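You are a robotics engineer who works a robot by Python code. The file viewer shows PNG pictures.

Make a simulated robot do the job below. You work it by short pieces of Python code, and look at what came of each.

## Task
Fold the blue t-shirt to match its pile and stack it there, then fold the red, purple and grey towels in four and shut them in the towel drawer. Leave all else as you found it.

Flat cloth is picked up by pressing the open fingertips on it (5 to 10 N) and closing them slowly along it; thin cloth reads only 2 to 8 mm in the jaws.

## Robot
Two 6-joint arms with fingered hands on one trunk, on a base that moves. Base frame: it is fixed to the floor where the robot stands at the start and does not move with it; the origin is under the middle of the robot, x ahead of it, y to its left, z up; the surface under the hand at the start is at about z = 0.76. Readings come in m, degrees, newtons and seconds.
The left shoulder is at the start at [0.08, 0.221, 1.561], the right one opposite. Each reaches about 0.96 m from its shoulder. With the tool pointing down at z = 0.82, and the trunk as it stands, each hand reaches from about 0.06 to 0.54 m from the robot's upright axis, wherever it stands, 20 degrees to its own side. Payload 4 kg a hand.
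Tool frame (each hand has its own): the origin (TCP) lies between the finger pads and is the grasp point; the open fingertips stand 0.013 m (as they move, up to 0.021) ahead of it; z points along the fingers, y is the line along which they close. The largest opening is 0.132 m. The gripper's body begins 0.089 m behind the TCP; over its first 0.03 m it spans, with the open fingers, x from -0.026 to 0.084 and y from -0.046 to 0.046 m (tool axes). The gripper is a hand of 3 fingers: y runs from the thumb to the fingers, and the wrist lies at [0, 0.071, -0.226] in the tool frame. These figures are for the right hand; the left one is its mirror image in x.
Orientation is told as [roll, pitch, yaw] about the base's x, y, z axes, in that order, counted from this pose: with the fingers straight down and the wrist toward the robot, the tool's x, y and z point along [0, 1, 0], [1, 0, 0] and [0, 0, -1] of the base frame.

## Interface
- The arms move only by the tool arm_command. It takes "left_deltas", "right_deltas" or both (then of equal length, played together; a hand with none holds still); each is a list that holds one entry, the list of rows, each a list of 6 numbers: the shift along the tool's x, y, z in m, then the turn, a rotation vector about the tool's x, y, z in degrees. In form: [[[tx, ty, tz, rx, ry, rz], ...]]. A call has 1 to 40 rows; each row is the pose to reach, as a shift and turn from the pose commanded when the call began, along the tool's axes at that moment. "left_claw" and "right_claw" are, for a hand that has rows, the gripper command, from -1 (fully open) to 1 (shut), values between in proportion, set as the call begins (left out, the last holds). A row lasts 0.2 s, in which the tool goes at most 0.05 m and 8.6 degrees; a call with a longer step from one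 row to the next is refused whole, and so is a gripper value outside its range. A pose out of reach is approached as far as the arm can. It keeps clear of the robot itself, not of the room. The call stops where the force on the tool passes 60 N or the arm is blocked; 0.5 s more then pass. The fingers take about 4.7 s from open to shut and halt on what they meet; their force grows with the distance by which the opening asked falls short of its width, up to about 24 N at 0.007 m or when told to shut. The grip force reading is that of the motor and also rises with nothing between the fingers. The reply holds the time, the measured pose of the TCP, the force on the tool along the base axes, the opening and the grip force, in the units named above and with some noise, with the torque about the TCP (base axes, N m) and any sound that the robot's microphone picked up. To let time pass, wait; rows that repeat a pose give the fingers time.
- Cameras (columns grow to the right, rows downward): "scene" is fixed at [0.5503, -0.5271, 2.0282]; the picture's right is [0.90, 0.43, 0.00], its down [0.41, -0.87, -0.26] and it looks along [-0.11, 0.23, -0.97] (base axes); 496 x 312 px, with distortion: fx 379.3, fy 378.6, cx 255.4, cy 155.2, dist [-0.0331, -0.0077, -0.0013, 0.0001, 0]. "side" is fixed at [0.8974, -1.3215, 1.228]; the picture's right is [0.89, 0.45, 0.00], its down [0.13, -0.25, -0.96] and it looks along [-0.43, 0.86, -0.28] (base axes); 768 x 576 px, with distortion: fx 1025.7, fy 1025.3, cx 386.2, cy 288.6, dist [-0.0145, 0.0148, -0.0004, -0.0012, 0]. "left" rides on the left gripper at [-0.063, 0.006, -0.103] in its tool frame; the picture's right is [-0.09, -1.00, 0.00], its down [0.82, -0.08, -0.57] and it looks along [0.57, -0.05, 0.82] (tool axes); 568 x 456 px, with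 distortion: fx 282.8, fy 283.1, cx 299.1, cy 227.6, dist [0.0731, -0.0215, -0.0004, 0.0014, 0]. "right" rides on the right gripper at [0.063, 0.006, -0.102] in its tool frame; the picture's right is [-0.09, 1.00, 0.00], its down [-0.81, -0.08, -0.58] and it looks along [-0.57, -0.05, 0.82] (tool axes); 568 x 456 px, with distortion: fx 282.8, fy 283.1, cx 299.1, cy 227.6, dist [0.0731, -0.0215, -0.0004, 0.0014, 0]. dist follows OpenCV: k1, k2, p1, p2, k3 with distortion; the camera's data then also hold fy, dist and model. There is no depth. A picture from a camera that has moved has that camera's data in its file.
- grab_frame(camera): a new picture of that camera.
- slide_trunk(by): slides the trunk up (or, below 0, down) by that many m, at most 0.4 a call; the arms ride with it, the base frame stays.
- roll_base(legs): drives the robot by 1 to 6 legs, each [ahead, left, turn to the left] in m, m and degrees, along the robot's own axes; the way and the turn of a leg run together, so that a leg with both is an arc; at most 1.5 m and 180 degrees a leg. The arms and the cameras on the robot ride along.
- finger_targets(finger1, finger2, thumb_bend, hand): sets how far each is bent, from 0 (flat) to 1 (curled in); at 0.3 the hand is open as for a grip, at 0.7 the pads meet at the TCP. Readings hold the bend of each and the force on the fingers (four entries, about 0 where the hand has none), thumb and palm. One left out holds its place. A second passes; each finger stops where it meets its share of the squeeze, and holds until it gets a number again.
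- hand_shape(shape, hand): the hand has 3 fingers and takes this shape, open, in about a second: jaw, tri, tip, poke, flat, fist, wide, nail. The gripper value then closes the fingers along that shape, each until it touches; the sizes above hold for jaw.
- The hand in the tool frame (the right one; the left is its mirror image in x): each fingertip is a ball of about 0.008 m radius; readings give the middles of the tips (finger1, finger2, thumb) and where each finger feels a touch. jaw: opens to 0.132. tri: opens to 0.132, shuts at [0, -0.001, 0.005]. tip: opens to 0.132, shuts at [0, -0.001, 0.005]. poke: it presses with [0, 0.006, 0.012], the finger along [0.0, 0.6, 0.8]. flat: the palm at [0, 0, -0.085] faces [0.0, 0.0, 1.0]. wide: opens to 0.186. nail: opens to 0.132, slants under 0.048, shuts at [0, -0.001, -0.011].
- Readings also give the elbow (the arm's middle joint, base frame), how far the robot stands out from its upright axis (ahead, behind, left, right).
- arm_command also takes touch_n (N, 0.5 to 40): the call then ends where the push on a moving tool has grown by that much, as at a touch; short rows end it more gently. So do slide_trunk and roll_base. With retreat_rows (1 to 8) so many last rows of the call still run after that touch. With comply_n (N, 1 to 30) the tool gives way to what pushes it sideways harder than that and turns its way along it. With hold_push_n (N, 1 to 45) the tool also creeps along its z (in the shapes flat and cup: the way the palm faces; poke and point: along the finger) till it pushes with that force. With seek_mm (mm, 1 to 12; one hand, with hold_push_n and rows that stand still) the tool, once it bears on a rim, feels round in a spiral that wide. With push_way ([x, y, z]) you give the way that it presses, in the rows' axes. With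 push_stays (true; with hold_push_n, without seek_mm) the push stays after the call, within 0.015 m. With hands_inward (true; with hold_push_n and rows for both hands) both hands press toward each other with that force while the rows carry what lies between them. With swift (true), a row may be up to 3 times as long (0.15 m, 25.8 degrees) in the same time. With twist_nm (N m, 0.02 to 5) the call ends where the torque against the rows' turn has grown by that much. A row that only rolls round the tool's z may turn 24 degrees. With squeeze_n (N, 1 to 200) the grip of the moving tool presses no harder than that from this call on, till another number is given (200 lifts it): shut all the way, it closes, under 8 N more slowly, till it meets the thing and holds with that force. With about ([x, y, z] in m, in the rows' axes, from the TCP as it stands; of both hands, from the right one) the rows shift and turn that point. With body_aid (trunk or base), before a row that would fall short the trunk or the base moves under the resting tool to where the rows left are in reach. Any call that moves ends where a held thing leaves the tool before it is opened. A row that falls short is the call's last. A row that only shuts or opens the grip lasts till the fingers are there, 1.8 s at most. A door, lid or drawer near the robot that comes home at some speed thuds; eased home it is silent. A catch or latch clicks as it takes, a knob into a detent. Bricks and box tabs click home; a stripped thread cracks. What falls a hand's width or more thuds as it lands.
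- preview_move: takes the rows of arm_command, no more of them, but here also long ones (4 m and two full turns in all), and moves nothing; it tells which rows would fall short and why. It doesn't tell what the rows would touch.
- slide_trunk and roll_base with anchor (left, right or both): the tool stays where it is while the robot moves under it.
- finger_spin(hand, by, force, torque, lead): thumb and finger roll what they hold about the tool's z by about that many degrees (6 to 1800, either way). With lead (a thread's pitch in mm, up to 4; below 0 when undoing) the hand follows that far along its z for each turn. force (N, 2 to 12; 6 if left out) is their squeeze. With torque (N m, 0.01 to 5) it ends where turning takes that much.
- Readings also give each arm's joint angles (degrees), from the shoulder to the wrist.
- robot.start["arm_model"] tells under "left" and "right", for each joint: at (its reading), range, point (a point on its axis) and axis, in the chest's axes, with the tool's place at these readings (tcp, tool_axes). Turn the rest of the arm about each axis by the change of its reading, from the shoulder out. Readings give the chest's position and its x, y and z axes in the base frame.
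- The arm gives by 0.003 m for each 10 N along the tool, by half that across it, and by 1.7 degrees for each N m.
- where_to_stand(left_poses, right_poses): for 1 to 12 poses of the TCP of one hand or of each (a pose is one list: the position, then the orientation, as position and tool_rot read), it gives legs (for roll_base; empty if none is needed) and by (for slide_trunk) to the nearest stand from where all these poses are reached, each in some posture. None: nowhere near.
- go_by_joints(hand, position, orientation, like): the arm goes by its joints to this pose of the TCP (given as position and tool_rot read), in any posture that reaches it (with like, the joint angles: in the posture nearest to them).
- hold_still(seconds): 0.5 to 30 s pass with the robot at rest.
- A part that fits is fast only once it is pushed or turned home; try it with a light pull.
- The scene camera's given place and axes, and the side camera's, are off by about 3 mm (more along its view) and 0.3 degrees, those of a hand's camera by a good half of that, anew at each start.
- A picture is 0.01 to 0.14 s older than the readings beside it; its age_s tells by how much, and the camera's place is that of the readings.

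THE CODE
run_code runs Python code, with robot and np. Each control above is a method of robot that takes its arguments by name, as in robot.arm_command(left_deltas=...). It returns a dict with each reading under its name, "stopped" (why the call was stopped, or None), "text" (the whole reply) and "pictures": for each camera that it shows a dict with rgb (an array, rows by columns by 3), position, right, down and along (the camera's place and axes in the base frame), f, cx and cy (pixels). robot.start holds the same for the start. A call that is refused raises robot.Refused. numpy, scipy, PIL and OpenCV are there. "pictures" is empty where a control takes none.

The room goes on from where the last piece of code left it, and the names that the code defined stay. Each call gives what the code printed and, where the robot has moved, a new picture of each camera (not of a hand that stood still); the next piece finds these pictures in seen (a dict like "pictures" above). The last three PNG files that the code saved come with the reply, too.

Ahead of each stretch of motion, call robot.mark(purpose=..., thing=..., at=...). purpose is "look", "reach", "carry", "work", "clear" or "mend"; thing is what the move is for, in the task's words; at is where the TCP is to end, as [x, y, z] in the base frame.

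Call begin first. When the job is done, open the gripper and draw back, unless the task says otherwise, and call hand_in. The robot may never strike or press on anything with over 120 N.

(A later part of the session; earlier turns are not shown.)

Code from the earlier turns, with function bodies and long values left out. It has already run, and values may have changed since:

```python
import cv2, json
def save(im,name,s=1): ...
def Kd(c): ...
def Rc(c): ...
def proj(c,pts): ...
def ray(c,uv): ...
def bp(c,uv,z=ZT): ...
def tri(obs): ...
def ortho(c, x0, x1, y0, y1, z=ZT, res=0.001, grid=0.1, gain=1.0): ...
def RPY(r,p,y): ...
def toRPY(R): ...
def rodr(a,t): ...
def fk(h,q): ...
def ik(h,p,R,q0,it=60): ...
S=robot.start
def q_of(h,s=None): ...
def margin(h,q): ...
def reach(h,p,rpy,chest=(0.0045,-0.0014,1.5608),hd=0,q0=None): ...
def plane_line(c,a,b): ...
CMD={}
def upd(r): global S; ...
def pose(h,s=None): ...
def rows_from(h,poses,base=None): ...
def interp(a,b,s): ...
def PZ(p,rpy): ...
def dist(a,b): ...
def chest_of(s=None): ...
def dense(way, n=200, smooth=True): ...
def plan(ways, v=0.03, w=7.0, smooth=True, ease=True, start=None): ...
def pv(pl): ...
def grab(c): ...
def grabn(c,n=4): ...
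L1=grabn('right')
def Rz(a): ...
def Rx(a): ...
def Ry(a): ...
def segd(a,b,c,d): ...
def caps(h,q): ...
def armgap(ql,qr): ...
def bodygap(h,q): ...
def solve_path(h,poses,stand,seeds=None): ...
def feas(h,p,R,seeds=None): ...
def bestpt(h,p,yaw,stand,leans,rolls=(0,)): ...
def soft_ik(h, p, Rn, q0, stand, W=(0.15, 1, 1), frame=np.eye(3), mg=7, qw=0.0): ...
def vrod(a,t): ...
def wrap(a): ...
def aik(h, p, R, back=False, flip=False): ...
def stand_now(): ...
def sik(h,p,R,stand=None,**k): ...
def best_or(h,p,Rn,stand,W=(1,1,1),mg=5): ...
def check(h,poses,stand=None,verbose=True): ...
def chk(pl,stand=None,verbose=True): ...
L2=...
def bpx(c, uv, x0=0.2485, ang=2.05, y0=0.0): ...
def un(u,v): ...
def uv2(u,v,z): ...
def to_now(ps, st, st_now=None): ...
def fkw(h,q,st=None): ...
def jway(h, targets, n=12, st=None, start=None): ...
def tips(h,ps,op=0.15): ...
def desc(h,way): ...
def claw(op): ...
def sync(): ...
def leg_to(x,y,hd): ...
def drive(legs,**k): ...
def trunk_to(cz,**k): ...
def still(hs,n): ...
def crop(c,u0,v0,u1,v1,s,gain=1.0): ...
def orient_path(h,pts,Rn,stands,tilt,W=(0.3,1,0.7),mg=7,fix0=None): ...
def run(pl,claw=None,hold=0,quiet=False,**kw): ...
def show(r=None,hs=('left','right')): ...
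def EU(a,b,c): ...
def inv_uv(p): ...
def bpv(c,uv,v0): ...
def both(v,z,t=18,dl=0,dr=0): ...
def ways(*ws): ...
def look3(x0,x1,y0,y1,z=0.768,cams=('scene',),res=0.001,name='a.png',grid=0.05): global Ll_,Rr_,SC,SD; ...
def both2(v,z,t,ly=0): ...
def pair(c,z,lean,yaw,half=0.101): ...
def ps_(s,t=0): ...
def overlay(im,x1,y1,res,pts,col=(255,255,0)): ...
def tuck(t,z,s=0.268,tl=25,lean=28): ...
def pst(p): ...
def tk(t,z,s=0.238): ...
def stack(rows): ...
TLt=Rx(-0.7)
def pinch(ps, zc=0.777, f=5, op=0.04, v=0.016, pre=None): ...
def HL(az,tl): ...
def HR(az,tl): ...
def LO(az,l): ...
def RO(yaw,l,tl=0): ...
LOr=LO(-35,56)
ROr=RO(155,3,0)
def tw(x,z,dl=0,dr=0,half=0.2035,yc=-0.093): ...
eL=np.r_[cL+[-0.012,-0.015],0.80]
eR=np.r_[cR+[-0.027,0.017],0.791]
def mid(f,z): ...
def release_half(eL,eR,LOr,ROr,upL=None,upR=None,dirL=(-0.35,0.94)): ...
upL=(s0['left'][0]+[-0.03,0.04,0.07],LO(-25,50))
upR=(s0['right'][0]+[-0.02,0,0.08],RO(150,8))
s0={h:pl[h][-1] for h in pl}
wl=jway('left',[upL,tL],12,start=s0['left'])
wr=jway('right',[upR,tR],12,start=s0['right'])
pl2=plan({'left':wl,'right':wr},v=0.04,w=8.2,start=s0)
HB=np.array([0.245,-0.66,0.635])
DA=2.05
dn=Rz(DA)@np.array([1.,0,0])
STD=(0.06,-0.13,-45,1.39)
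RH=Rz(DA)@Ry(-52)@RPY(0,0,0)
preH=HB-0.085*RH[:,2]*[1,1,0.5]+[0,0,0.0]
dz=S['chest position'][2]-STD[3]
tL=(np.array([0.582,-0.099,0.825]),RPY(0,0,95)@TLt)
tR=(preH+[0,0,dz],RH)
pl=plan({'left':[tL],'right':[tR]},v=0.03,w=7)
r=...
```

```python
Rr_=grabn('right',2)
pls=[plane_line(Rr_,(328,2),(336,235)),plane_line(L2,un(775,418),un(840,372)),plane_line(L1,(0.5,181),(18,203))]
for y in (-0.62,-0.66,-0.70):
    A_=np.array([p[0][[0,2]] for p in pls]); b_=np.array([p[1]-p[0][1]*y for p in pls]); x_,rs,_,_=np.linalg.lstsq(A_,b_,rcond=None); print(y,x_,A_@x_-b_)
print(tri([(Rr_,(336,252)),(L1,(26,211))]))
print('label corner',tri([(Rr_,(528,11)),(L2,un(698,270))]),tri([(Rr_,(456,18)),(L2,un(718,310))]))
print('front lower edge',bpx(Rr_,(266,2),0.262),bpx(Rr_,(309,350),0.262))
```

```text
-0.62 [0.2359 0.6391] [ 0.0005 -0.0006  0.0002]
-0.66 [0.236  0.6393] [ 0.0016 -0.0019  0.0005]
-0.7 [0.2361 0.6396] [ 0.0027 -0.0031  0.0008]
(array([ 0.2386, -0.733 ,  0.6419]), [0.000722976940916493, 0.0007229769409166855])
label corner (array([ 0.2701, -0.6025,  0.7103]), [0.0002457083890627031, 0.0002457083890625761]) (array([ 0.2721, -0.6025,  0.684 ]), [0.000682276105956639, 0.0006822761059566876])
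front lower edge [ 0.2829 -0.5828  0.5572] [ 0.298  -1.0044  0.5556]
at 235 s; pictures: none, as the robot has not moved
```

```python
HB=np.array([0.236,-0.66,0.6393]); gH=HB+0.006*RH[:,2]
robot.mark(purpose='reach',thing='towel drawer',at=gH.tolist())
r=run(plan({'right':[(gH-0.035*RH[:,2],RH)]},v=0.012),claw={'right':claw(0.028)},quiet=True)
r=run(plan({'right':[(gH,RH)]},v=0.005,ease=False),touch_n=6)
if not r['stopped']:
    r=run(still(['right'],6),claw={'right':1}); print(r['right_fingertips'],r['right_finger forces'])
```

```text
t 239.0 stopped  base [0.06, -0.1253, -44.8] cz 1.3905
  right [0.2402, -0.6594, 0.635] [0.3, -52.1, 2.0] F [2.9, 0.6, -0.3] T [-0.07, 0.29, -0.09] open 0.0289 gf 0.0 q [21, 5, 58, 13, -59, -74]
  * right_touch [[0.009, 0.0041, -0.0017], [-0.0083, 0.0043, -0.0012], [0.0, -0.0008, -0.003]]
t 241.4 stopped  base [0.0601, -0.1253, -44.8] cz 1.3905
  right [0.2428, -0.6594, 0.633] [0.4, -52.0, 1.9] F [9.0, 0.8, -1.2] T [-0.13, 0.34, -0.12] open 0.0 gf 24.2 q [21, 5, 57, 13, -59, -74]
[[0.0122, 0.0023, 0.0038], [-0.0127, 0.003, 0.004], [0.0002, -0.0029, 0.0014]] [8.3, 8.4, 0.1, 0.1, 17.7, 0.1]
at 241 s; pictures: scene, right, side
```

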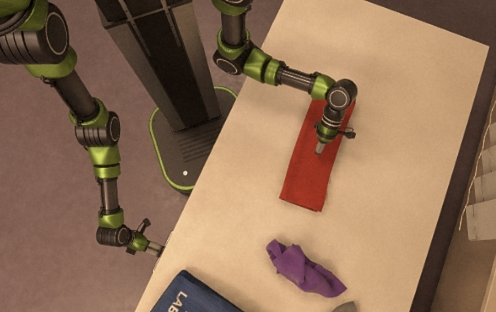

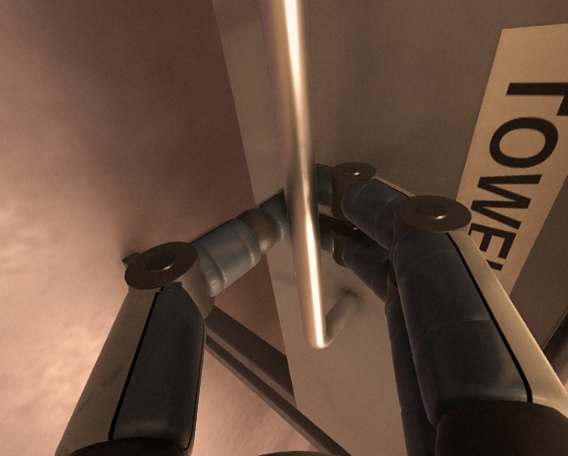

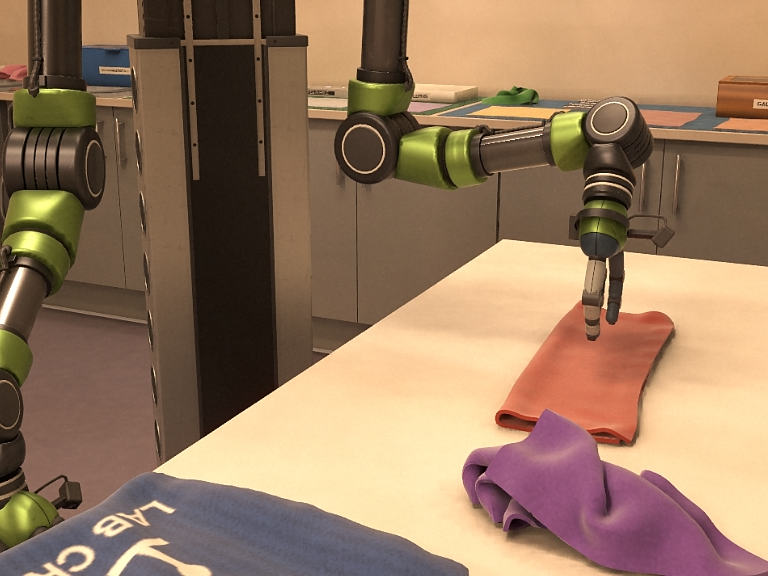

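```python
p0=CMD['right'][0].copy()
robot.mark(purpose='work',thing='towel drawer',at=(p0-dn*0.32).tolist())
ds=np.cumsum([0.003,0.004,0.005,0.007,0.009,0.012]+[0.016]*11+[0.012,0.008])
pl={'right':[(p0-dn*d,RH) for d in ds]}
if chk(pl): r=run(pl,comply_n=12)
```

```text
right margin 35.4 (row 0/19) jump 2.8 body 0.17 worst q [ 21.   5.  57.  13. -59. -75.] end [  60.    3.   60.   12.  -67. -112.]
  arm gap 0.311
  * right_touch [[0.0096, 0.0074, -0.0024], [-0.0095, 0.0067, -0.0027], [-0.0004, 0.0005, -0.0024]]
t 245.8 stopped  base [0.0601, -0.1253, -44.8] cz 1.3904
  right [0.0119, -0.6667, 0.6318] [0.9, -52.2, 1.6] F [21.1, 1.5, -1.1] T [-0.11, 0.38, -0.13] open 0.0 gf 24.3 q [60, 3, 60, 13, -67, -112]
at 246 s; pictures: scene, right, side
```

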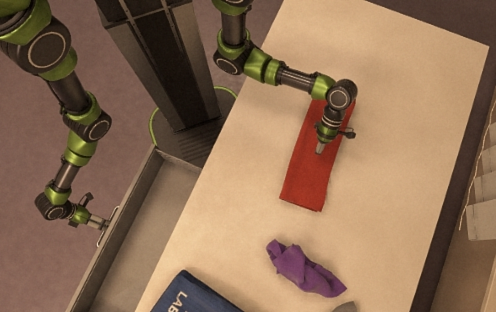

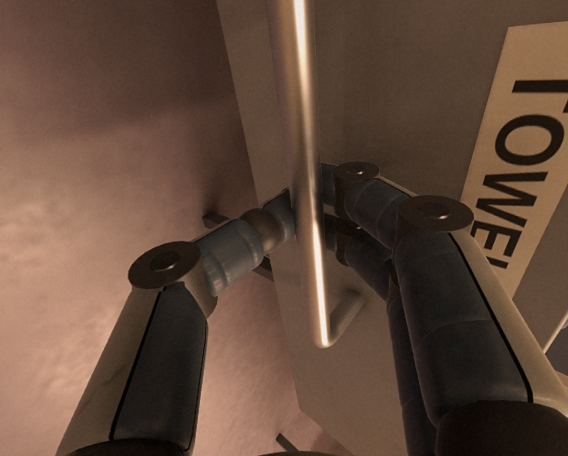

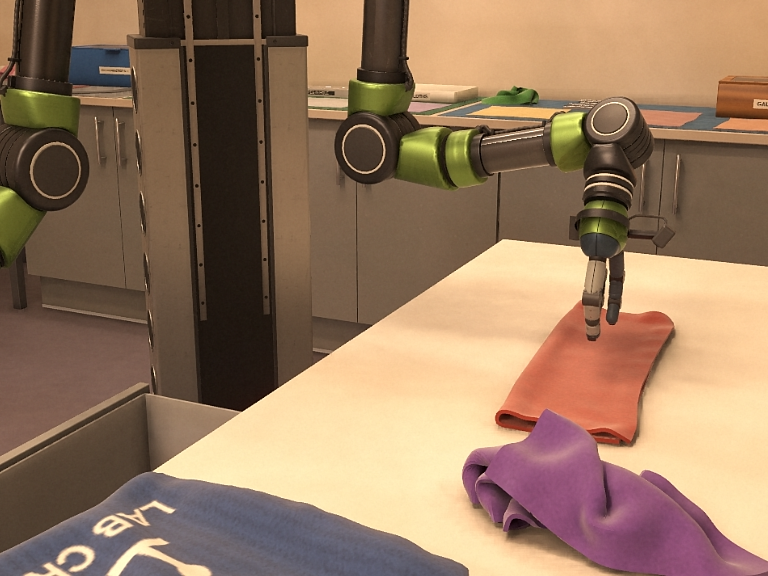

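```python
p1=CMD['right'][0]-dn*0.003
pl={'right':[(p1-dn*d,RH) for d in np.arange(0.005,0.101,0.005)]}
if chk(pl): r=run(pl,touch_n=12)
```

```text
right margin 27.2 (row 19/20) jump 0.8 body 0.18 worst q [  74.   11.   49.   11.  -67. -126.] end [  74.   11.   49.   11.  -67. -126.]
  arm gap 0.311
  * right_touch [[0.0101, 0.0073, -0.0031], [-0.0095, 0.0074, -0.003], [0.0003, 0.001, -0.0023]]
t 250.4 stopped  base [0.0601, -0.1253, -44.8] cz 1.3905
  right [-0.0897, -0.6699, 0.6318] [-0.1, -52.1, 2.1] F [21.3, 0.6, -0.6] T [-0.08, 0.38, -0.1] open 0.0 gf 23.5 q [74, 10, 50, 11, -67, -126]
at 250 s; pictures: scene, right, side
```

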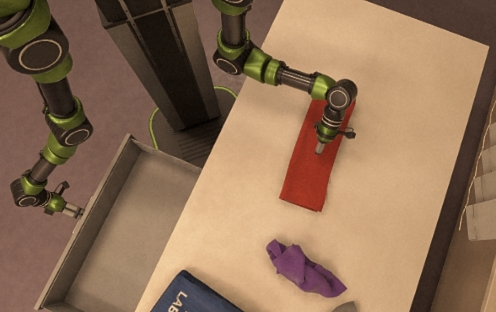

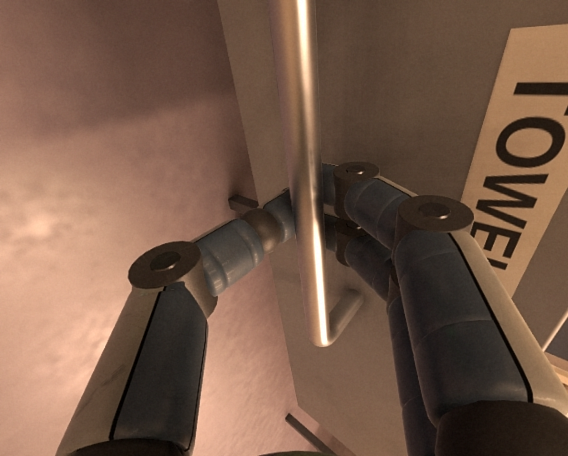

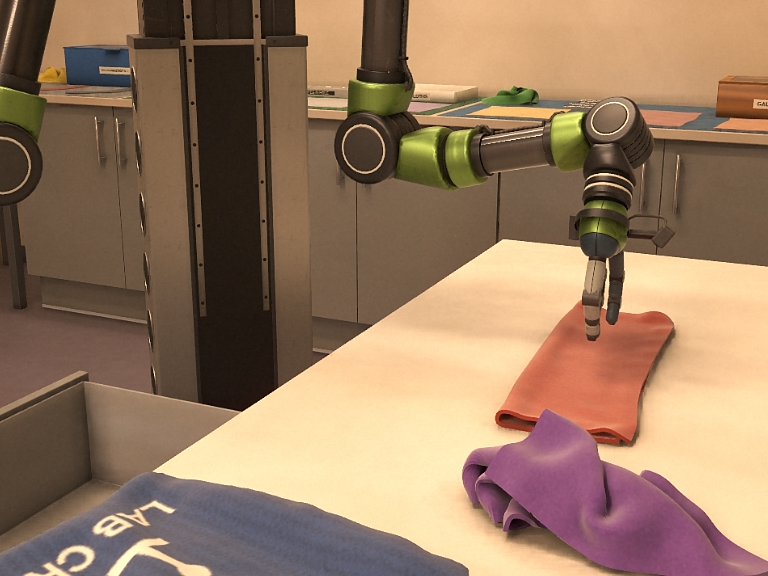

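```python
SD=grabn('side',2); SC=grabn('scene',6)
save(stack([[crop(SC,20,120,220,312,4,1.5),crop(SD,0,350,260,560,2.6,1.4)]]),'a.png')
print('floor corner',tri([(SD,(92,481)),(SC,(141,151))]))
print('front top corner',tri([(SD,(86,373)),(SC,(130,134))]))
for z in (0.56,0.57): print(z,bp(SD,(92,481),z),bp(SD,(0,541),z),bp(SC,(141,151),z),bp(SC,(58,302),z))
for z in (0.70,0.71,0.72): print(z,bp(SD,(88,383),z),bp(SD,(240,411),z),bp(SC,(135,143),z),bp(SC,(200,169),z),bp(SC,(45,305),z))
```

```text
floor corner (array([-0.0369, -0.3558,  0.577 ]), [0.002242943529715674, 0.002242943529715768])
front top corner (array([-0.0463, -0.3363,  0.7273]), [0.004459591967079626, 0.004459591967079653])
0.56 [-0.0639 -0.331   0.56  ] [-0.0534 -0.5102  0.56  ] [-0.0418 -0.3525  0.56  ] [-0.036  -0.9903  0.56  ]
0.57 [-0.0496 -0.3458  0.57  ] [-0.0392 -0.5223  0.57  ] [-0.0378 -0.3537  0.57  ] [-0.032  -0.9872  0.57  ]
0.7 [-0.074  -0.3116  0.7   ] [ 0.1723 -0.2989  0.7   ] [-0.0206 -0.352   0.7   ] [ 0.2406 -0.3369  0.7   ] [-0.0147 -0.9739  0.7   ]
0.71 [-0.0556 -0.3307  0.71  ] [ 0.186  -0.3183  0.71  ] [-0.0163 -0.3533  0.71  ] [ 0.243  -0.3383  0.71  ] [-0.0105 -0.9706  0.71  ]
0.72 [-0.0372 -0.3498  0.72  ] [ 0.1998 -0.3376  0.72  ] [-0.012  -0.3546  0.72  ] [ 0.2453 -0.3398  0.72  ] [-0.0062 -0.9672  0.72  ]
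at 250 s; pictures: a.png
```

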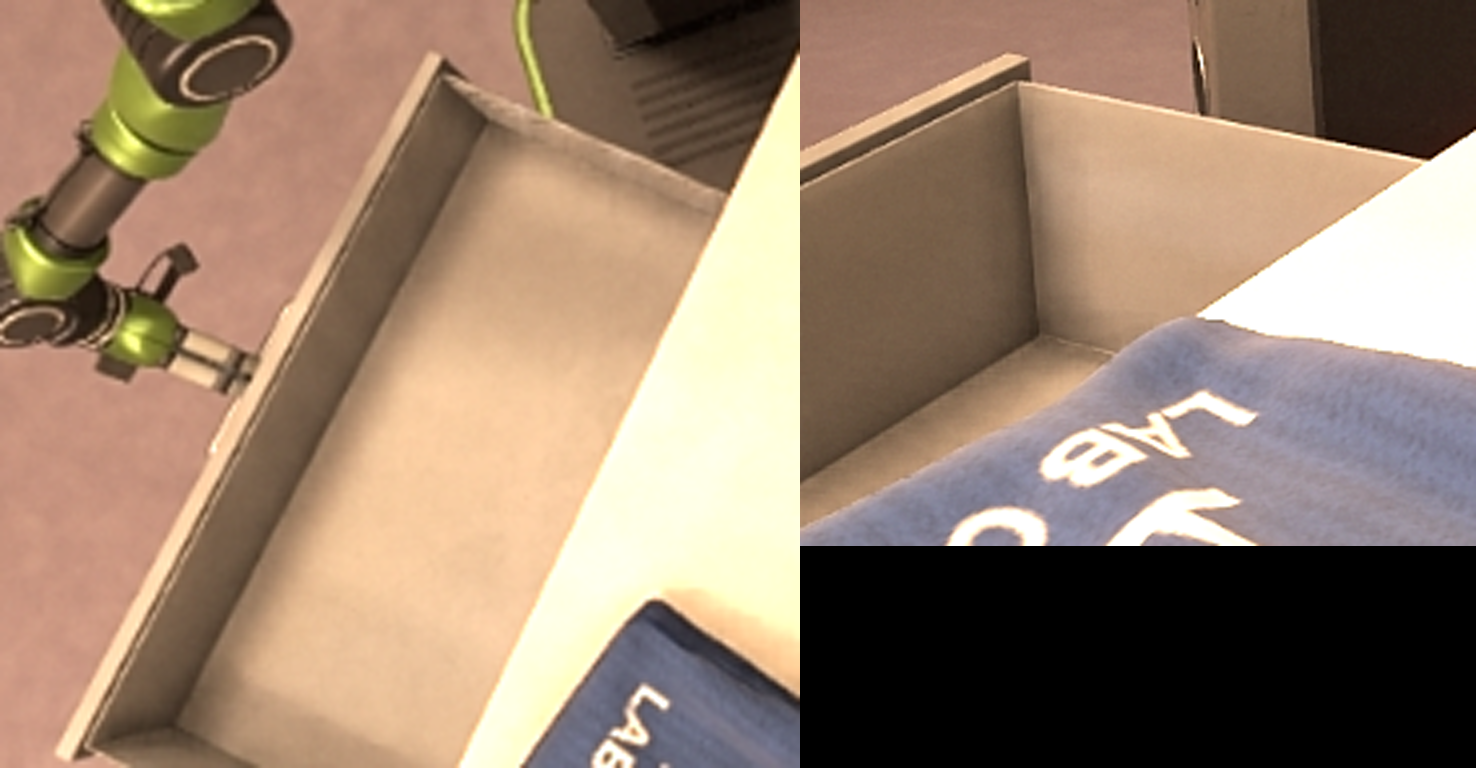

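```python
p1=CMD['right'][0]-dn*0.0
pl={'right':[(p1-dn*d,RH) for d in np.arange(0.005,0.051,0.005)]}
robot.mark(purpose='work',thing='towel drawer',at=pl['right'][-1][0].tolist())
if chk(pl):
    r=run(pl,touch_n=12)
    DOPEN=float((gH-pose('right')[0])@dn)+0.002; print('open by',DOPEN)
    robot.mark(purpose='clear',thing='towel drawer',at=[-0.2,-0.62,0.85])
    pe=pose('right')[0]+dn*0.001
    CMD['right']=(pe,RH) if False else CMD['right']
    pl={'right':[(pe,RH)]*5+[(pe-RH[:,2]*d,RH) for d in (0.005,0.015,0.03,0.045)]}
    r=run(pl,claw={'right':claw(0.03)})
```

```text
right margin 18.2 (row 9/10) jump 1.1 body 0.23 worst q [  80.   17.   40.   10.  -65. -132.] end [  80.   17.   40.   10.  -65. -132.]
  arm gap 0.311
  * right_touch [[0.0103, 0.0092, -0.0035], [-0.01, 0.0094, -0.0041], [0.0008, 0.0029, -0.0028]]
t 252.8 stopped stopped in row 9 (right hand): the force on the tool changed by as much as was asked; the  base [0.0596, -0.1254, -44.9] cz 1.3906
  right [-0.1191, -0.6699, 0.6288] [0.5, -52.1, 1.5] F [14.4, -2.4, -0.5] T [-0.07, 0.35, -0.1] open 0.0 gf 23.8 q [78, 14, 45, 11, -66, -129]
open by 0.36195493630141384
t 256.7 stopped  base [0.0595, -0.1254, -44.9] cz 1.3905
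  right [-0.1555, -0.672, 0.6581] [-0.5, -52.2, 2.7] F [3.3, 0.3, -0.8] T [-0.03, 0.28, -0.07] open 0.0316 gf 0.1 q [82, 14, 50, 10, -72, -133]
at 257 s; pictures: scene, right, side
```

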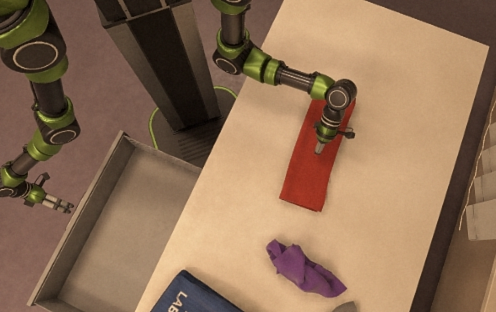

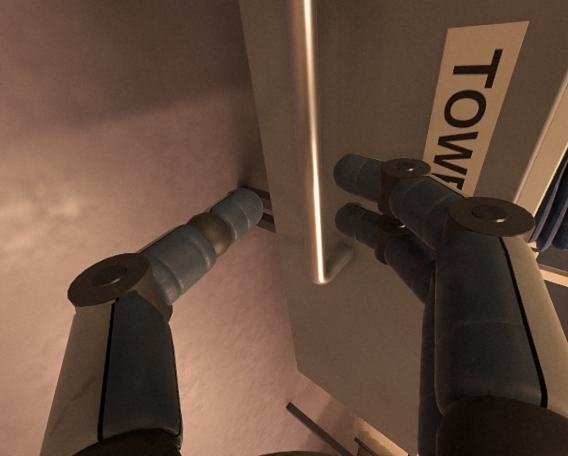

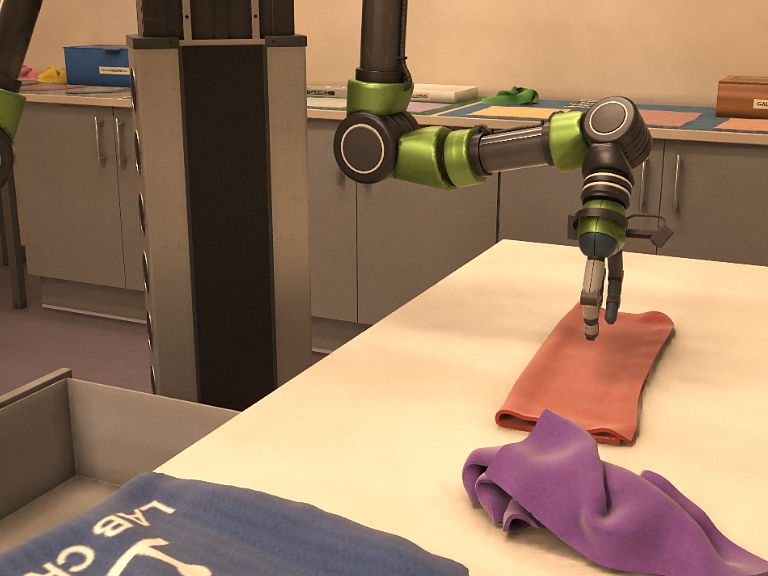

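```python
robot.mark(purpose='reach',thing='red towel',at=[0.581,-0.10,0.78])
Rm=RPY(0,0,95.5)@TLt
r=pinch({'left':(np.array([0.580,-0.100]),Rm)},0.782,7,op=0.05)
```

```text
t 259.1 stopped  base [0.0595, -0.1254, -44.9] cz 1.3906
  left [0.5793, -0.0992, 0.7797] [0.0, -0.7, 95.7] F [0.3, -0.1, 4.3] T [0.01, 0.1, -0.04] open 0.0499 gf 0.0 q [44, -12, 107, 39, -89, 98]
t 263.5 stopped  base [0.0595, -0.1254, -44.9] cz 1.3905
  left [0.5795, -0.0998, 0.779] [-0.1, -0.7, 95.8] F [0.8, -0.2, 6.9] T [0.05, 0.07, -0.02] open 0.0086 gf 24.0 q [44, -12, 106, 39, -89, 98]
at 264 s; pictures: scene, left, side
```

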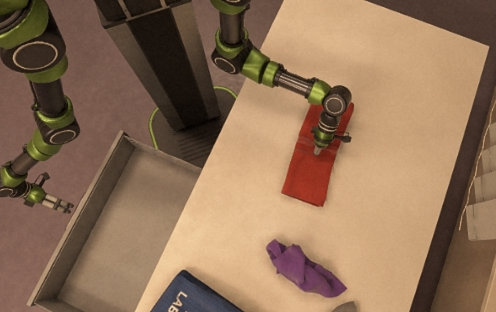

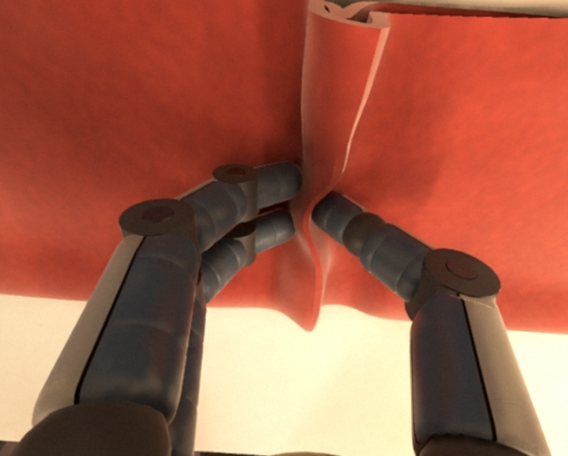

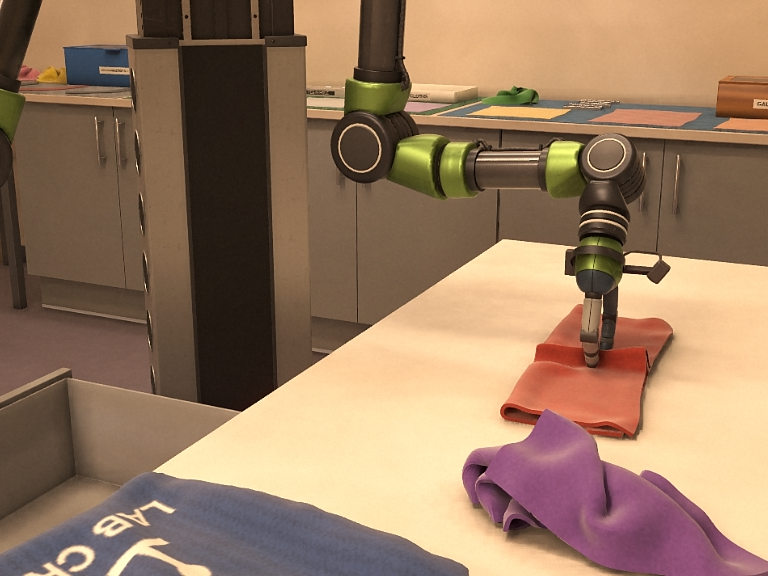

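```python
TO=np.array([0.2485,0,0])
def tf(p): return (np.asarray(p)-TO)@Rz(DA)      # table frame: x from the front edge, y along it
print('drawer corner in table frame',tf([-0.0369,-0.3558,0.577]),tf([-0.032,-0.987,0.577]),'handle',tf(HB))
def boxes(dop):
    xf=0.032-dop
    return {'top':([0,-2.0,0.727],[0.8,0.545,0.76]),'front':([xf-0.032,-1.0,0.555],[xf,-0.32,0.727]),'wallL':([xf,-0.345,0.56],[0.4,-0.333,0.716]),
            'wallR':([xf,-0.99,0.56],[0.4,-0.977,0.716]),'floor':([xf,-0.99,0.55],[0.4,-0.333,0.575]),'pile':([0.03,-1.0,0.76],[0.42,-0.68,0.86])}
def hand_spheres(h,q,st=None,op=0.02):
    bx,by,hd,cz=st or stand_now(); A=Rz(hd); p,R,pts,ax=fk(h,q); sx=1 if h=='right' else -1; o=op/2
    L=[]
    for a,b,r_ in caps(h,q)[1:4]:
        for t in np.linspace(0,1,7): L.append((a+(b-a)*t,r_))
    for v,r_ in (([0,0,-0.112],0.047),([sx*0.068,0.006,-0.108],0.02),([sx*0.045,0,-0.11],0.012),([0,-0.048-o*0.5,-0.04],0.012),([0.012,0.048+o*0.5,-0.04],0.012),([-0.012,0.048+o*0.5,-0.04],0.012),([0,-0.009-o,0.004],0.008),([0.012,0.008+o,0.005],0.008),([-0.012,0.008+o,0.005],0.008)): L.append((p+R@v,r_))
    return np.array([A@c+[bx,by,cz] for c,r_ in L]),np.array([r_ for c,r_ in L])
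def envgap(h,poses,st=None,op=0.02,dop=None):
    q,m=sik(h,np.array([p for p,R in poses]),np.array([R for p,R in poses]),st); out={}
    for i,x in enumerate(q):
        C,r_=hand_spheres(h,x,st,op); C=tf(C)
        for n_,(lo,hi) in boxes(DOPEN if dop is None else dop).items():
            d=np.linalg.norm(np.maximum(0,np.maximum(np.array(lo)-C,C-np.array(hi))),axis=1)-r_
            if n_ not in out or d.min()<out[n_][0]: out[n_]=(round(float(d.min()),3),i)
    return out
def DP(u,w,z): return TO+Rz(DA)@np.array([u,w,0])+[0,0,z]
RD=RPY(0,0,90+DA)
for cz in (1.28,1.33,1.39):
    st=stand_now()[:3]+(cz,)
    ps=[(DP(-0.10,w,z),Rx(-t)@RD) for w,z,t in ((-0.55,0.99,45),(-0.72,0.83,35),(-0.70,0.795,32),(-0.60,0.695,22),(-0.51,0.605,15))]
    print(cz,[int(sik('left',p,R,st)[1][0]) for p,R in ps],envgap('left',ps,st))
    ps=[(np.array(p),Rx(-t)@RD) for p,t in (([0.575,-0.13,0.87],8),([0.55,-0.22,0.96],25),([0.48,-0.33,1.0],38),([0.3,-0.45,1.0],45))]
    print('   ',[int(sik('left',p,R,st)[1][0]) for p,R in ps])
```

```text
drawer corner in table frame [-0.2979 -0.3454  0.577 ] [-0.3156 -0.9763  0.577 ] handle [-0.0361 -0.6591  0.6393]
1.28 [12, 18, 19, 21, 30] {'top': (0.016, 4), 'front': (0.154, 4), 'wallL': (0.018, 4), 'wallR': (0.26, 1), 'floor': (0.012, 4), 'pile': (0.056, 2)}
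    [2, 7, 0, -2]
1.33 [18, 28, 29, 31, 42] {'top': (0.016, 4), 'front': (0.16, 4), 'wallL': (0.011, 4), 'wallR': (0.26, 1), 'floor': (0.012, 4), 'pile': (0.056, 2)}
    [8, 11, 5, 0]
1.39 [28, 34, 31, 30, 19] {'top': (0.016, 4), 'front': (0.182, 4), 'wallL': (0.003, 4), 'wallR': (0.26, 1), 'floor': (0.012, 4), 'pile': (0.056, 2)}
    [15, 18, 12, 5]
at 264 s; pictures: none, as the robot has not moved
```

```python
robot.mark(purpose='carry',thing='red towel',at=DP(-0.10,-0.54,0.605).tolist())
wl=[(np.array([0.578,-0.105,0.81]),Rx(-2)@Rm),(np.array([0.572,-0.13,0.88]),Rx(-9)@Rm),(np.array([0.555,-0.19,0.955]),Rx(-22)@Rm),(np.array([0.50,-0.29,1.0]),Rx(-33)@RD)]
pr=CMD['right'][0]; tr_=(np.array([-0.16,-0.60,0.88]),Rz(-15)@Ry(-45)@RPY(0,0,0))
wr=[interp(CMD['right'],tr_,s) for s in (0.15,0.4,0.7,1)]
pl=plan({'left':wl,'right':wr},v=0.02,w=6)
if chk(pl): r=run(pl,hold=2)
```

```text
left margin 11.6 (row 17/18) jump 3.1 body 0.06 worst q [ 25. -17. 135.  64. -80. 125.] end [ 25. -17. 135.  64. -80. 125.]
right margin 3.9 (row 17/18) jump 8.2 body 0.11 worst q [  88.   -8.  117.    5. -111. -117.] end [  88.   -8.  117.    5. -111. -117.]
  arm gap 0.271
t 267.6 stopped  base [0.0595, -0.1254, -44.9] cz 1.3905
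  left [0.4997, -0.2887, 0.9991] [1.3, 32.9, 92.3] F [0.0, -0.7, -0.2] T [0.18, 0.03, -0.01] open 0.0082 gf 23.9 q [25, -18, 136, 65, -81, 125]
  right [-0.1628, -0.5997, 0.8814] [-0.3, -45.4, -14.6] F [2.2, 0.5, -0.9] T [-0.07, 0.19, -0.16] open 0.0316 gf 0.1 q [90, -7, 117, 5, -112, -118]
at 268 s; pictures: scene, right, left, side
```

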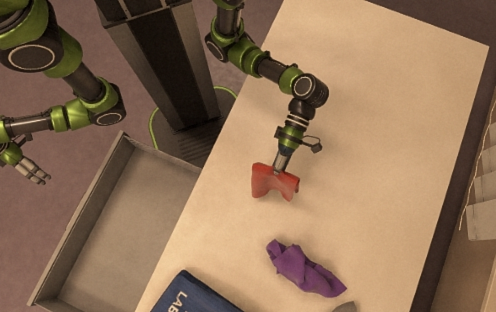

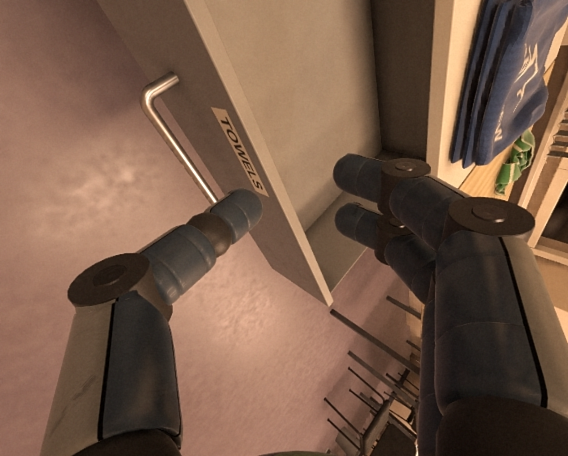

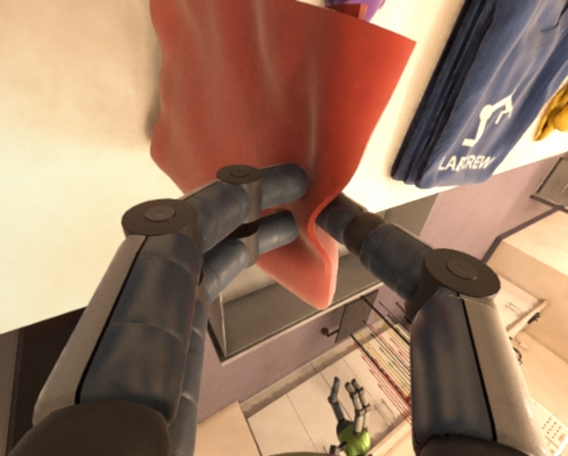

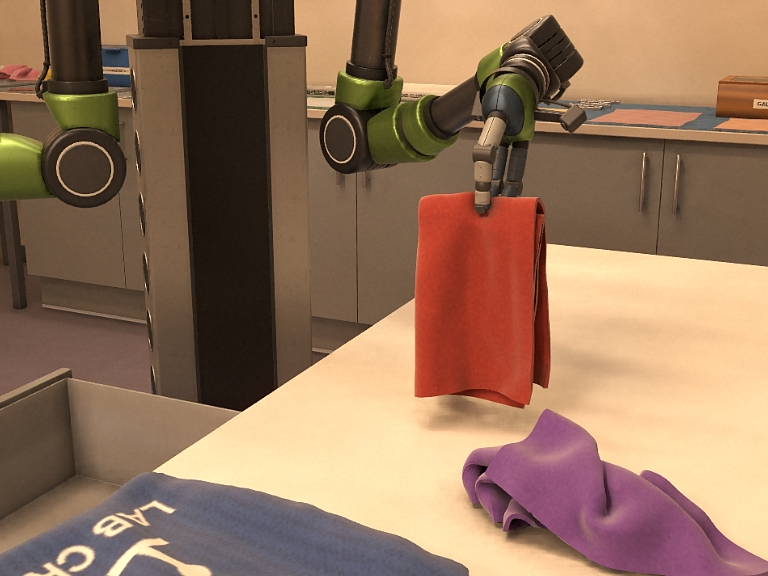

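```python
def DW(w,z,t,u=-0.10): return (DP(u,w,z),Rx(-t)@RD)
pl=plan({'left':[(np.array([0.33,-0.46,1.005]),Rx(-46)@RD),DW(-0.62,0.975,45,-0.09),DW(-0.745,0.87,37),DW(-0.765,0.815,33)]},v=0.028,w=6)
pl2=plan({'left':[DW(-0.74,0.78,31),DW(-0.645,0.69,24),DW(-0.565,0.617,18),DW(-0.545,0.604,16)]},v=0.016,start={'left':pl['left'][-1]})
pl={'left':pl['left']+pl2['left']}; print(envgap('left',pl['left']))
if chk(pl):
    r=run(pl,hold=1); look3(-0.12,0.3,-1.0,-0.3,z=0.59,cams=('scene','left'))
```

```text
{'top': (0.009, 40), 'front': (0.175, 45), 'wallL': (0.024, 46), 'wallR': (0.213, 26), 'floor': (0.011, 46), 'pile': (0.04, 29)}
left margin -4.0 (row 11/47) jump 350.2 body 0.05 worst q [ -45.  -14.  125.   -3.  -26. -176.] end [ -60.   23.   25. -119.  -15.  -50.]
  arm gap 0.078
at 268 s; pictures: none, as the robot has not moved
```

```python
RX_=RPY(0,0,DA)
def DX(u,z,t,w=-0.46,R=None): return (DP(u,w,z),Rz(DA)@Ry(-t)@Rz(-DA)@(RX_ if R is None else R))
for cz in (1.30,1.34,1.39):
    st=stand_now()[:3]+(cz,)
    for w in (-0.45,-0.5):
        ps=[DX(u,z,t,w) for u,z,t in ((-0.07,0.98,25),(-0.06,0.82,20),(-0.07,0.78,18),(-0.16,0.69,14),(-0.25,0.604,8))]
        q,m=sik('left',[p for p,R in ps],[R for p,R in ps],st)
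        print(cz,w,m.round(0),q[0].round(0),q[-1].round(0),envgap('left',ps,st),round(min(bodygap('left',x) for x in q),2))
        ps=[DX(u,z,t,w) for u,z,t in ((-0.27,0.98,0),(-0.29,0.82,0),(-0.28,0.78,0),(-0.19,0.69,0),(-0.10,0.604,0))]
        q,m=sik('left',[p for p,R in ps],[R for p,R in ps],st)
        print('   +x',m.round(0),envgap('left',ps,st),round(min(bodygap('left',x) for x in q),2))
```

```text
1.3 -0.45 [-19.   5.  11.  31.  33.] [ -59.   25.  115.   20. -134.  121.] [-71.  20.  56.  32. -63. 107.] {'top': (0.047, 2), 'front': (0.011, 4), 'wallL': (0.055, 4), 'wallR': (0.439, 4), 'floor': (0.014, 4), 'pile': (0.187, 2)} 0.08
   +x [ 5. 26. 30. 34. 38.] {'top': (-0.011, 4), 'front': (0.05, 2), 'wallL': (0.055, 4), 'wallR': (0.439, 4), 'floor': (0.016, 4), 'pile': (0.179, 4)} 0.08
1.3 -0.5 [-15.   7.  13.  33.  16.] [ -57.   31.  105.   19. -130.  117.] [-69.  31.  38.  34. -58. 100.] {'top': (0.047, 2), 'front': (0.011, 4), 'wallL': (0.105, 4), 'wallR': (0.389, 4), 'floor': (0.014, 4), 'pile': (0.151, 2)} 0.1
   +x [ 8. 27. 32. 36. 33.] {'top': (-0.011, 4), 'front': (0.05, 2), 'wallL': (0.105, 4), 'wallR': (0.389, 4), 'floor': (0.016, 4), 'pile': (0.131, 4)} 0.09
1.34 -0.45 [-13.  11.  17.  37.  19.] [ -59.   21.  113.   19. -128.  118.] [-71.  24.  41.  35. -54. 100.] {'top': (0.047, 2), 'front': (0.011, 4), 'wallL': (0.055, 4), 'wallR': (0.439, 4), 'floor': (0.014, 4), 'pile': (0.187, 2)} 0.09
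   +x [10. 31. 35. 40. 35.] {'top': (-0.011, 4), 'front': (0.05, 2), 'wallL': (0.055, 4), 'wallR': (0.439, 4), 'floor': (0.016, 4), 'pile': (0.182, 4)} 0.08
1.34 -0.5 [-10.  13.  19.  39. -13.] [ -57.   27.  103.   18. -125.  115.] [-69.  40.  12.  42. -46.  88.] {'top': (0.047, 2), 'front': (0.014, 4), 'wallL': (0.1, 4), 'wallR': (0.395, 4), 'floor': (0.02, 4), 'pile': (0.151, 2)} 0.11
   +x [12. 32. 37. 40. 18.] {'top': (-0.011, 4), 'front': (0.05, 2), 'wallL': (0.105, 4), 'wallR': (0.389, 4), 'floor': (0.016, 4), 'pile': (0.134, 4)} 0.09
1.39 -0.45 [ -6.  18.  25.  41. -14.] [ -59.   17.  110.   17. -121.  115.] [-71.  35.  12.  46. -41.  84.] {'top': (0.047, 2), 'front': (0.016, 4), 'wallL': (0.049, 4), 'wallR': (0.446, 3), 'floor': (0.024, 4), 'pile': (0.187, 2)} 0.1
   +x [16. 35. 36. 40. 14.] {'top': (-0.01, 4), 'front': (0.05, 2), 'wallL': (0.055, 4), 'wallR': (0.439, 4), 'floor': (0.016, 4), 'pile': (0.179, 4)} 0.08
1.39 -0.5 [ -3.  20.  27.  26. -23.] [ -57.   23.  100.   17. -118.  113.] [-69.  38.  12.  44. -44.  85.] {'top': (0.047, 2), 'front': (0.024, 4), 'wallL': (0.083, 4), 'wallR': (0.397, 3), 'floor': (0.046, 4), 'pile': (0.151, 2)} 0.11
   +x [ 17.  37.  38.  26. -15.] {'top': (0.004, 4), 'front': (0.05, 2), 'wallL': (0.096, 4), 'wallR': (0.397, 3), 'floor': (0.028, 4), 'pile': (0.136, 4)} 0.09
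at 268 s; pictures: none, as the robot has not moved
```

```python
RD=RPY(0,0,-90+DA)
def DW(w,z,t,u=-0.095): return (DP(u,w,z),Rz(DA)@Rx(-t)@Rz(-DA)@RD)
def path_to_slot(h,st,start,u,w1):
    mid=jway(h,[DW(w1-0.12,1.0,62,u)],8,st=st,start=start)
    p0=start[0]; p1=mid[-1][0]; mid=[(p0+(p1-p0)*(i+1)/8,R) for i,(p,R) in enumerate(mid)]
    pl=plan({h:mid+[DW(w1-0.2,0.885,50,u),DW(w1-0.22,0.815,42,u)]},v=0.028,w=7,start={h:start})
    pl2=plan({h:[DW(w1-0.195,0.78,39,u),DW(w1-0.10,0.69,28,u),DW(w1-0.02,0.617,19,u),DW(w1,0.604,17,u)]},v=0.016,start={h:pl[h][-1]})
    return {h:pl[h]+pl2[h]}
for cz in (1.36,1.39):
    st=stand_now()[:3]+(cz,)
    pl=path_to_slot('left',st,CMD['left'],-0.095,-0.435); check('left',pl['left'],st); print(envgap('left',pl['left'],st))
    print(sik('left',[p for p,R in pl['left']],[R for p,R in pl['left']],st)[1].round(0))
```

```text
left margin 1.6 (row 6/57) jump 7.1 body 0.07 worst q [-10. -14. 145.  37. -86. 114.] end [-58.  14.  54.   6. -90.  14.]
{'top': (0.039, 56), 'front': (0.148, 55), 'wallL': (0.005, 56), 'wallR': (0.316, 35), 'floor': (0.011, 56), 'pile': (0.102, 36)}
[ 7.  5.  4.  3.  2.  2.  2.  2.  2.  3.  3.  4.  5.  6.  8.  9. 10. 12.
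 13. 14. 13. 12. 11. 11. 10. 10.  9.  8. 10. 12. 14. 16. 18. 20. 22. 23.
 22. 23. 23. 23. 23. 22. 22. 22. 22. 22. 22. 23. 23. 23. 24. 24. 25. 25.
 25. 25. 25.]
left margin 5.2 (row 6/57) jump 7.8 body 0.06 worst q [-10. -17. 142.  38. -82. 110.] end [-58.  18.  42.   6. -82.  13.]
{'top': (0.039, 56), 'front': (0.148, 52), 'wallL': (0.005, 56), 'wallR': (0.316, 35), 'floor': (0.011, 56), 'pile': (0.102, 36)}
[11.  9.  8.  7.  6.  5.  5.  5.  6.  6.  7.  8.  9. 10. 11. 12. 13. 15.
 16. 18. 18. 17. 16. 15. 15. 15. 14. 13. 15. 17. 19. 21. 23. 25. 27. 28.
 28. 28. 29. 29. 28. 28. 28. 28. 28. 28. 29. 29. 29. 30. 29. 28. 26. 24.
 21. 21. 20.]
at 268 s; pictures: none, as the robot has not moved
```

```python
pl=path_to_slot('left',stand_now(),CMD['left'],-0.092,-0.45); print(envgap('left',pl['left']))
robot.mark(purpose='carry',thing='red towel',at=pl['left'][-1][0].tolist())
if chk(pl):
    n=len(pl['left']); r=run({'left':pl['left'][:39]},quiet=True)
    if not r['stopped']:
        save(np.hstack([grab('scene')['rgb'][:,:300],cv2.resize(grab('side')['rgb'],(416,312))]),'b.png',2)
        r=run({'left':pl['left'][39:]},hold=1)
    look3(-0.12,0.3,-1.0,-0.3,z=0.59,cams=('scene','left'))
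```

```text
{'top': (0.038, 56), 'front': (0.151, 53), 'wallL': (0.02, 56), 'wallR': (0.301, 35), 'floor': (0.011, 56), 'pile': (0.098, 37)}
left margin 5.7 (row 6/57) jump 8.3 body 0.06 worst q [-10. -17. 141.  38. -81. 110.] end [-58.  22.  36.   6. -80.  12.]
  arm gap 0.062
t 281.1 stopped  base [0.0595, -0.1254, -44.9] cz 1.3904
  left [0.1713, -0.4509, 0.6037] [-0.2, -16.9, -88.4] F [-0.1, -1.7, 1.2] T [0.05, -0.03, -0.01] open 0.0074 gf 24.1 q [-58, 20, 38, 6, -81, 12]
at 281 s; pictures: scene, left, side, b.png, a.png
```

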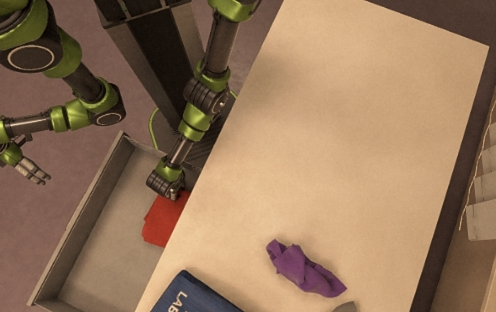

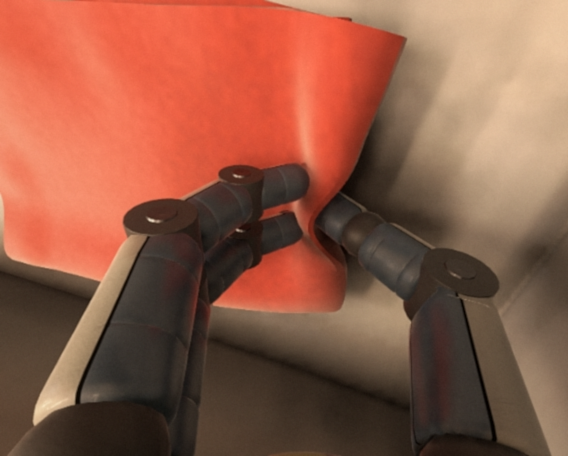

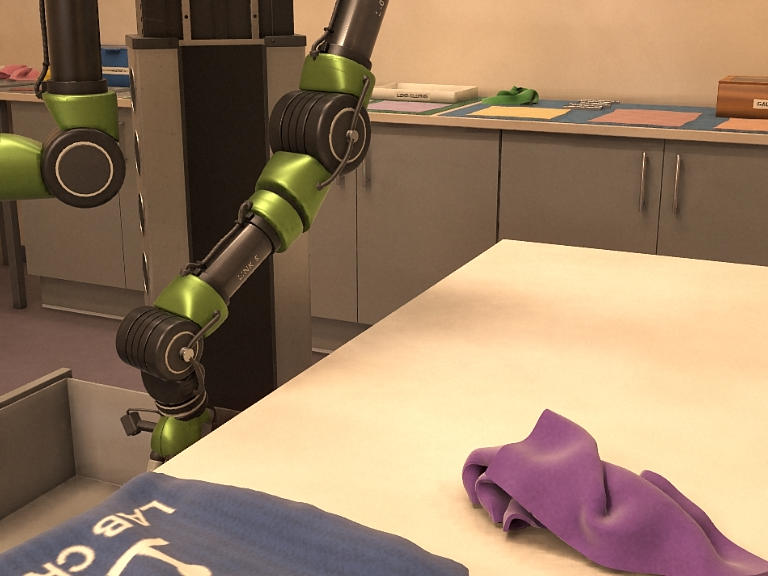

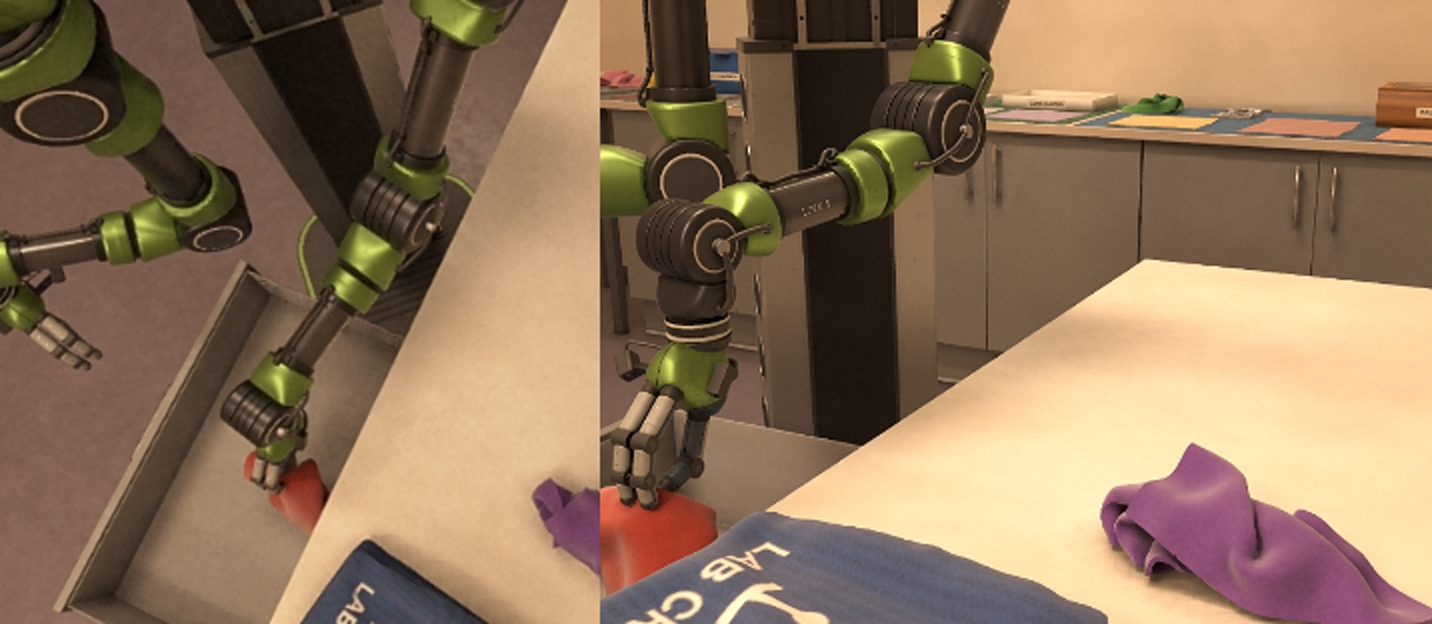

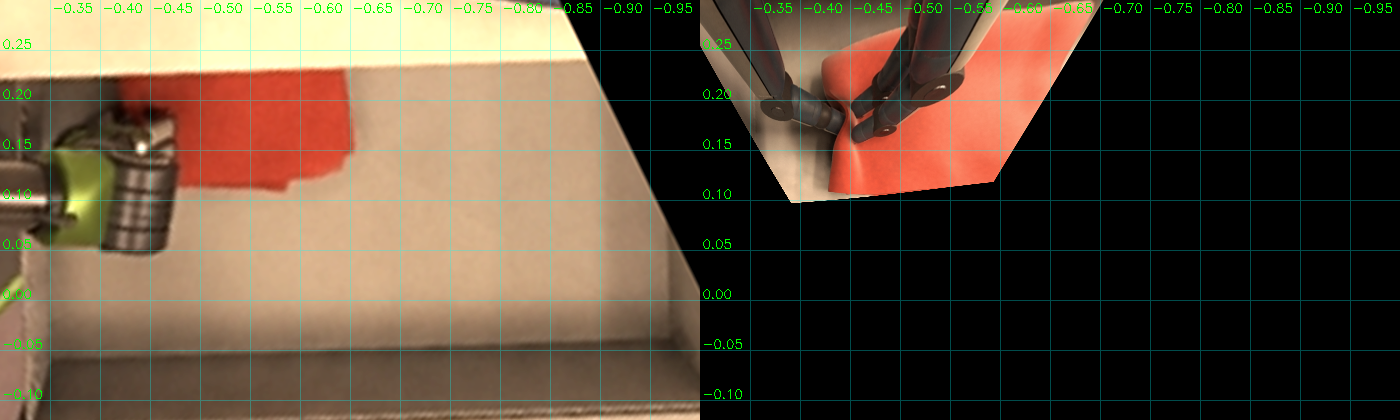

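```python
SC=grabn('scene',8); Ll_=grabn('left',3); Rr_=grabn('right',3)
save(stack([[crop(SC,130,180,205,260,9,1.4),crop(Ll_,0,0,430,330,2,0.9)]]),'a.png'); save(Rr_['rgb'],'b.png')
```

```text
at 281 s; pictures: a.png, b.png
```

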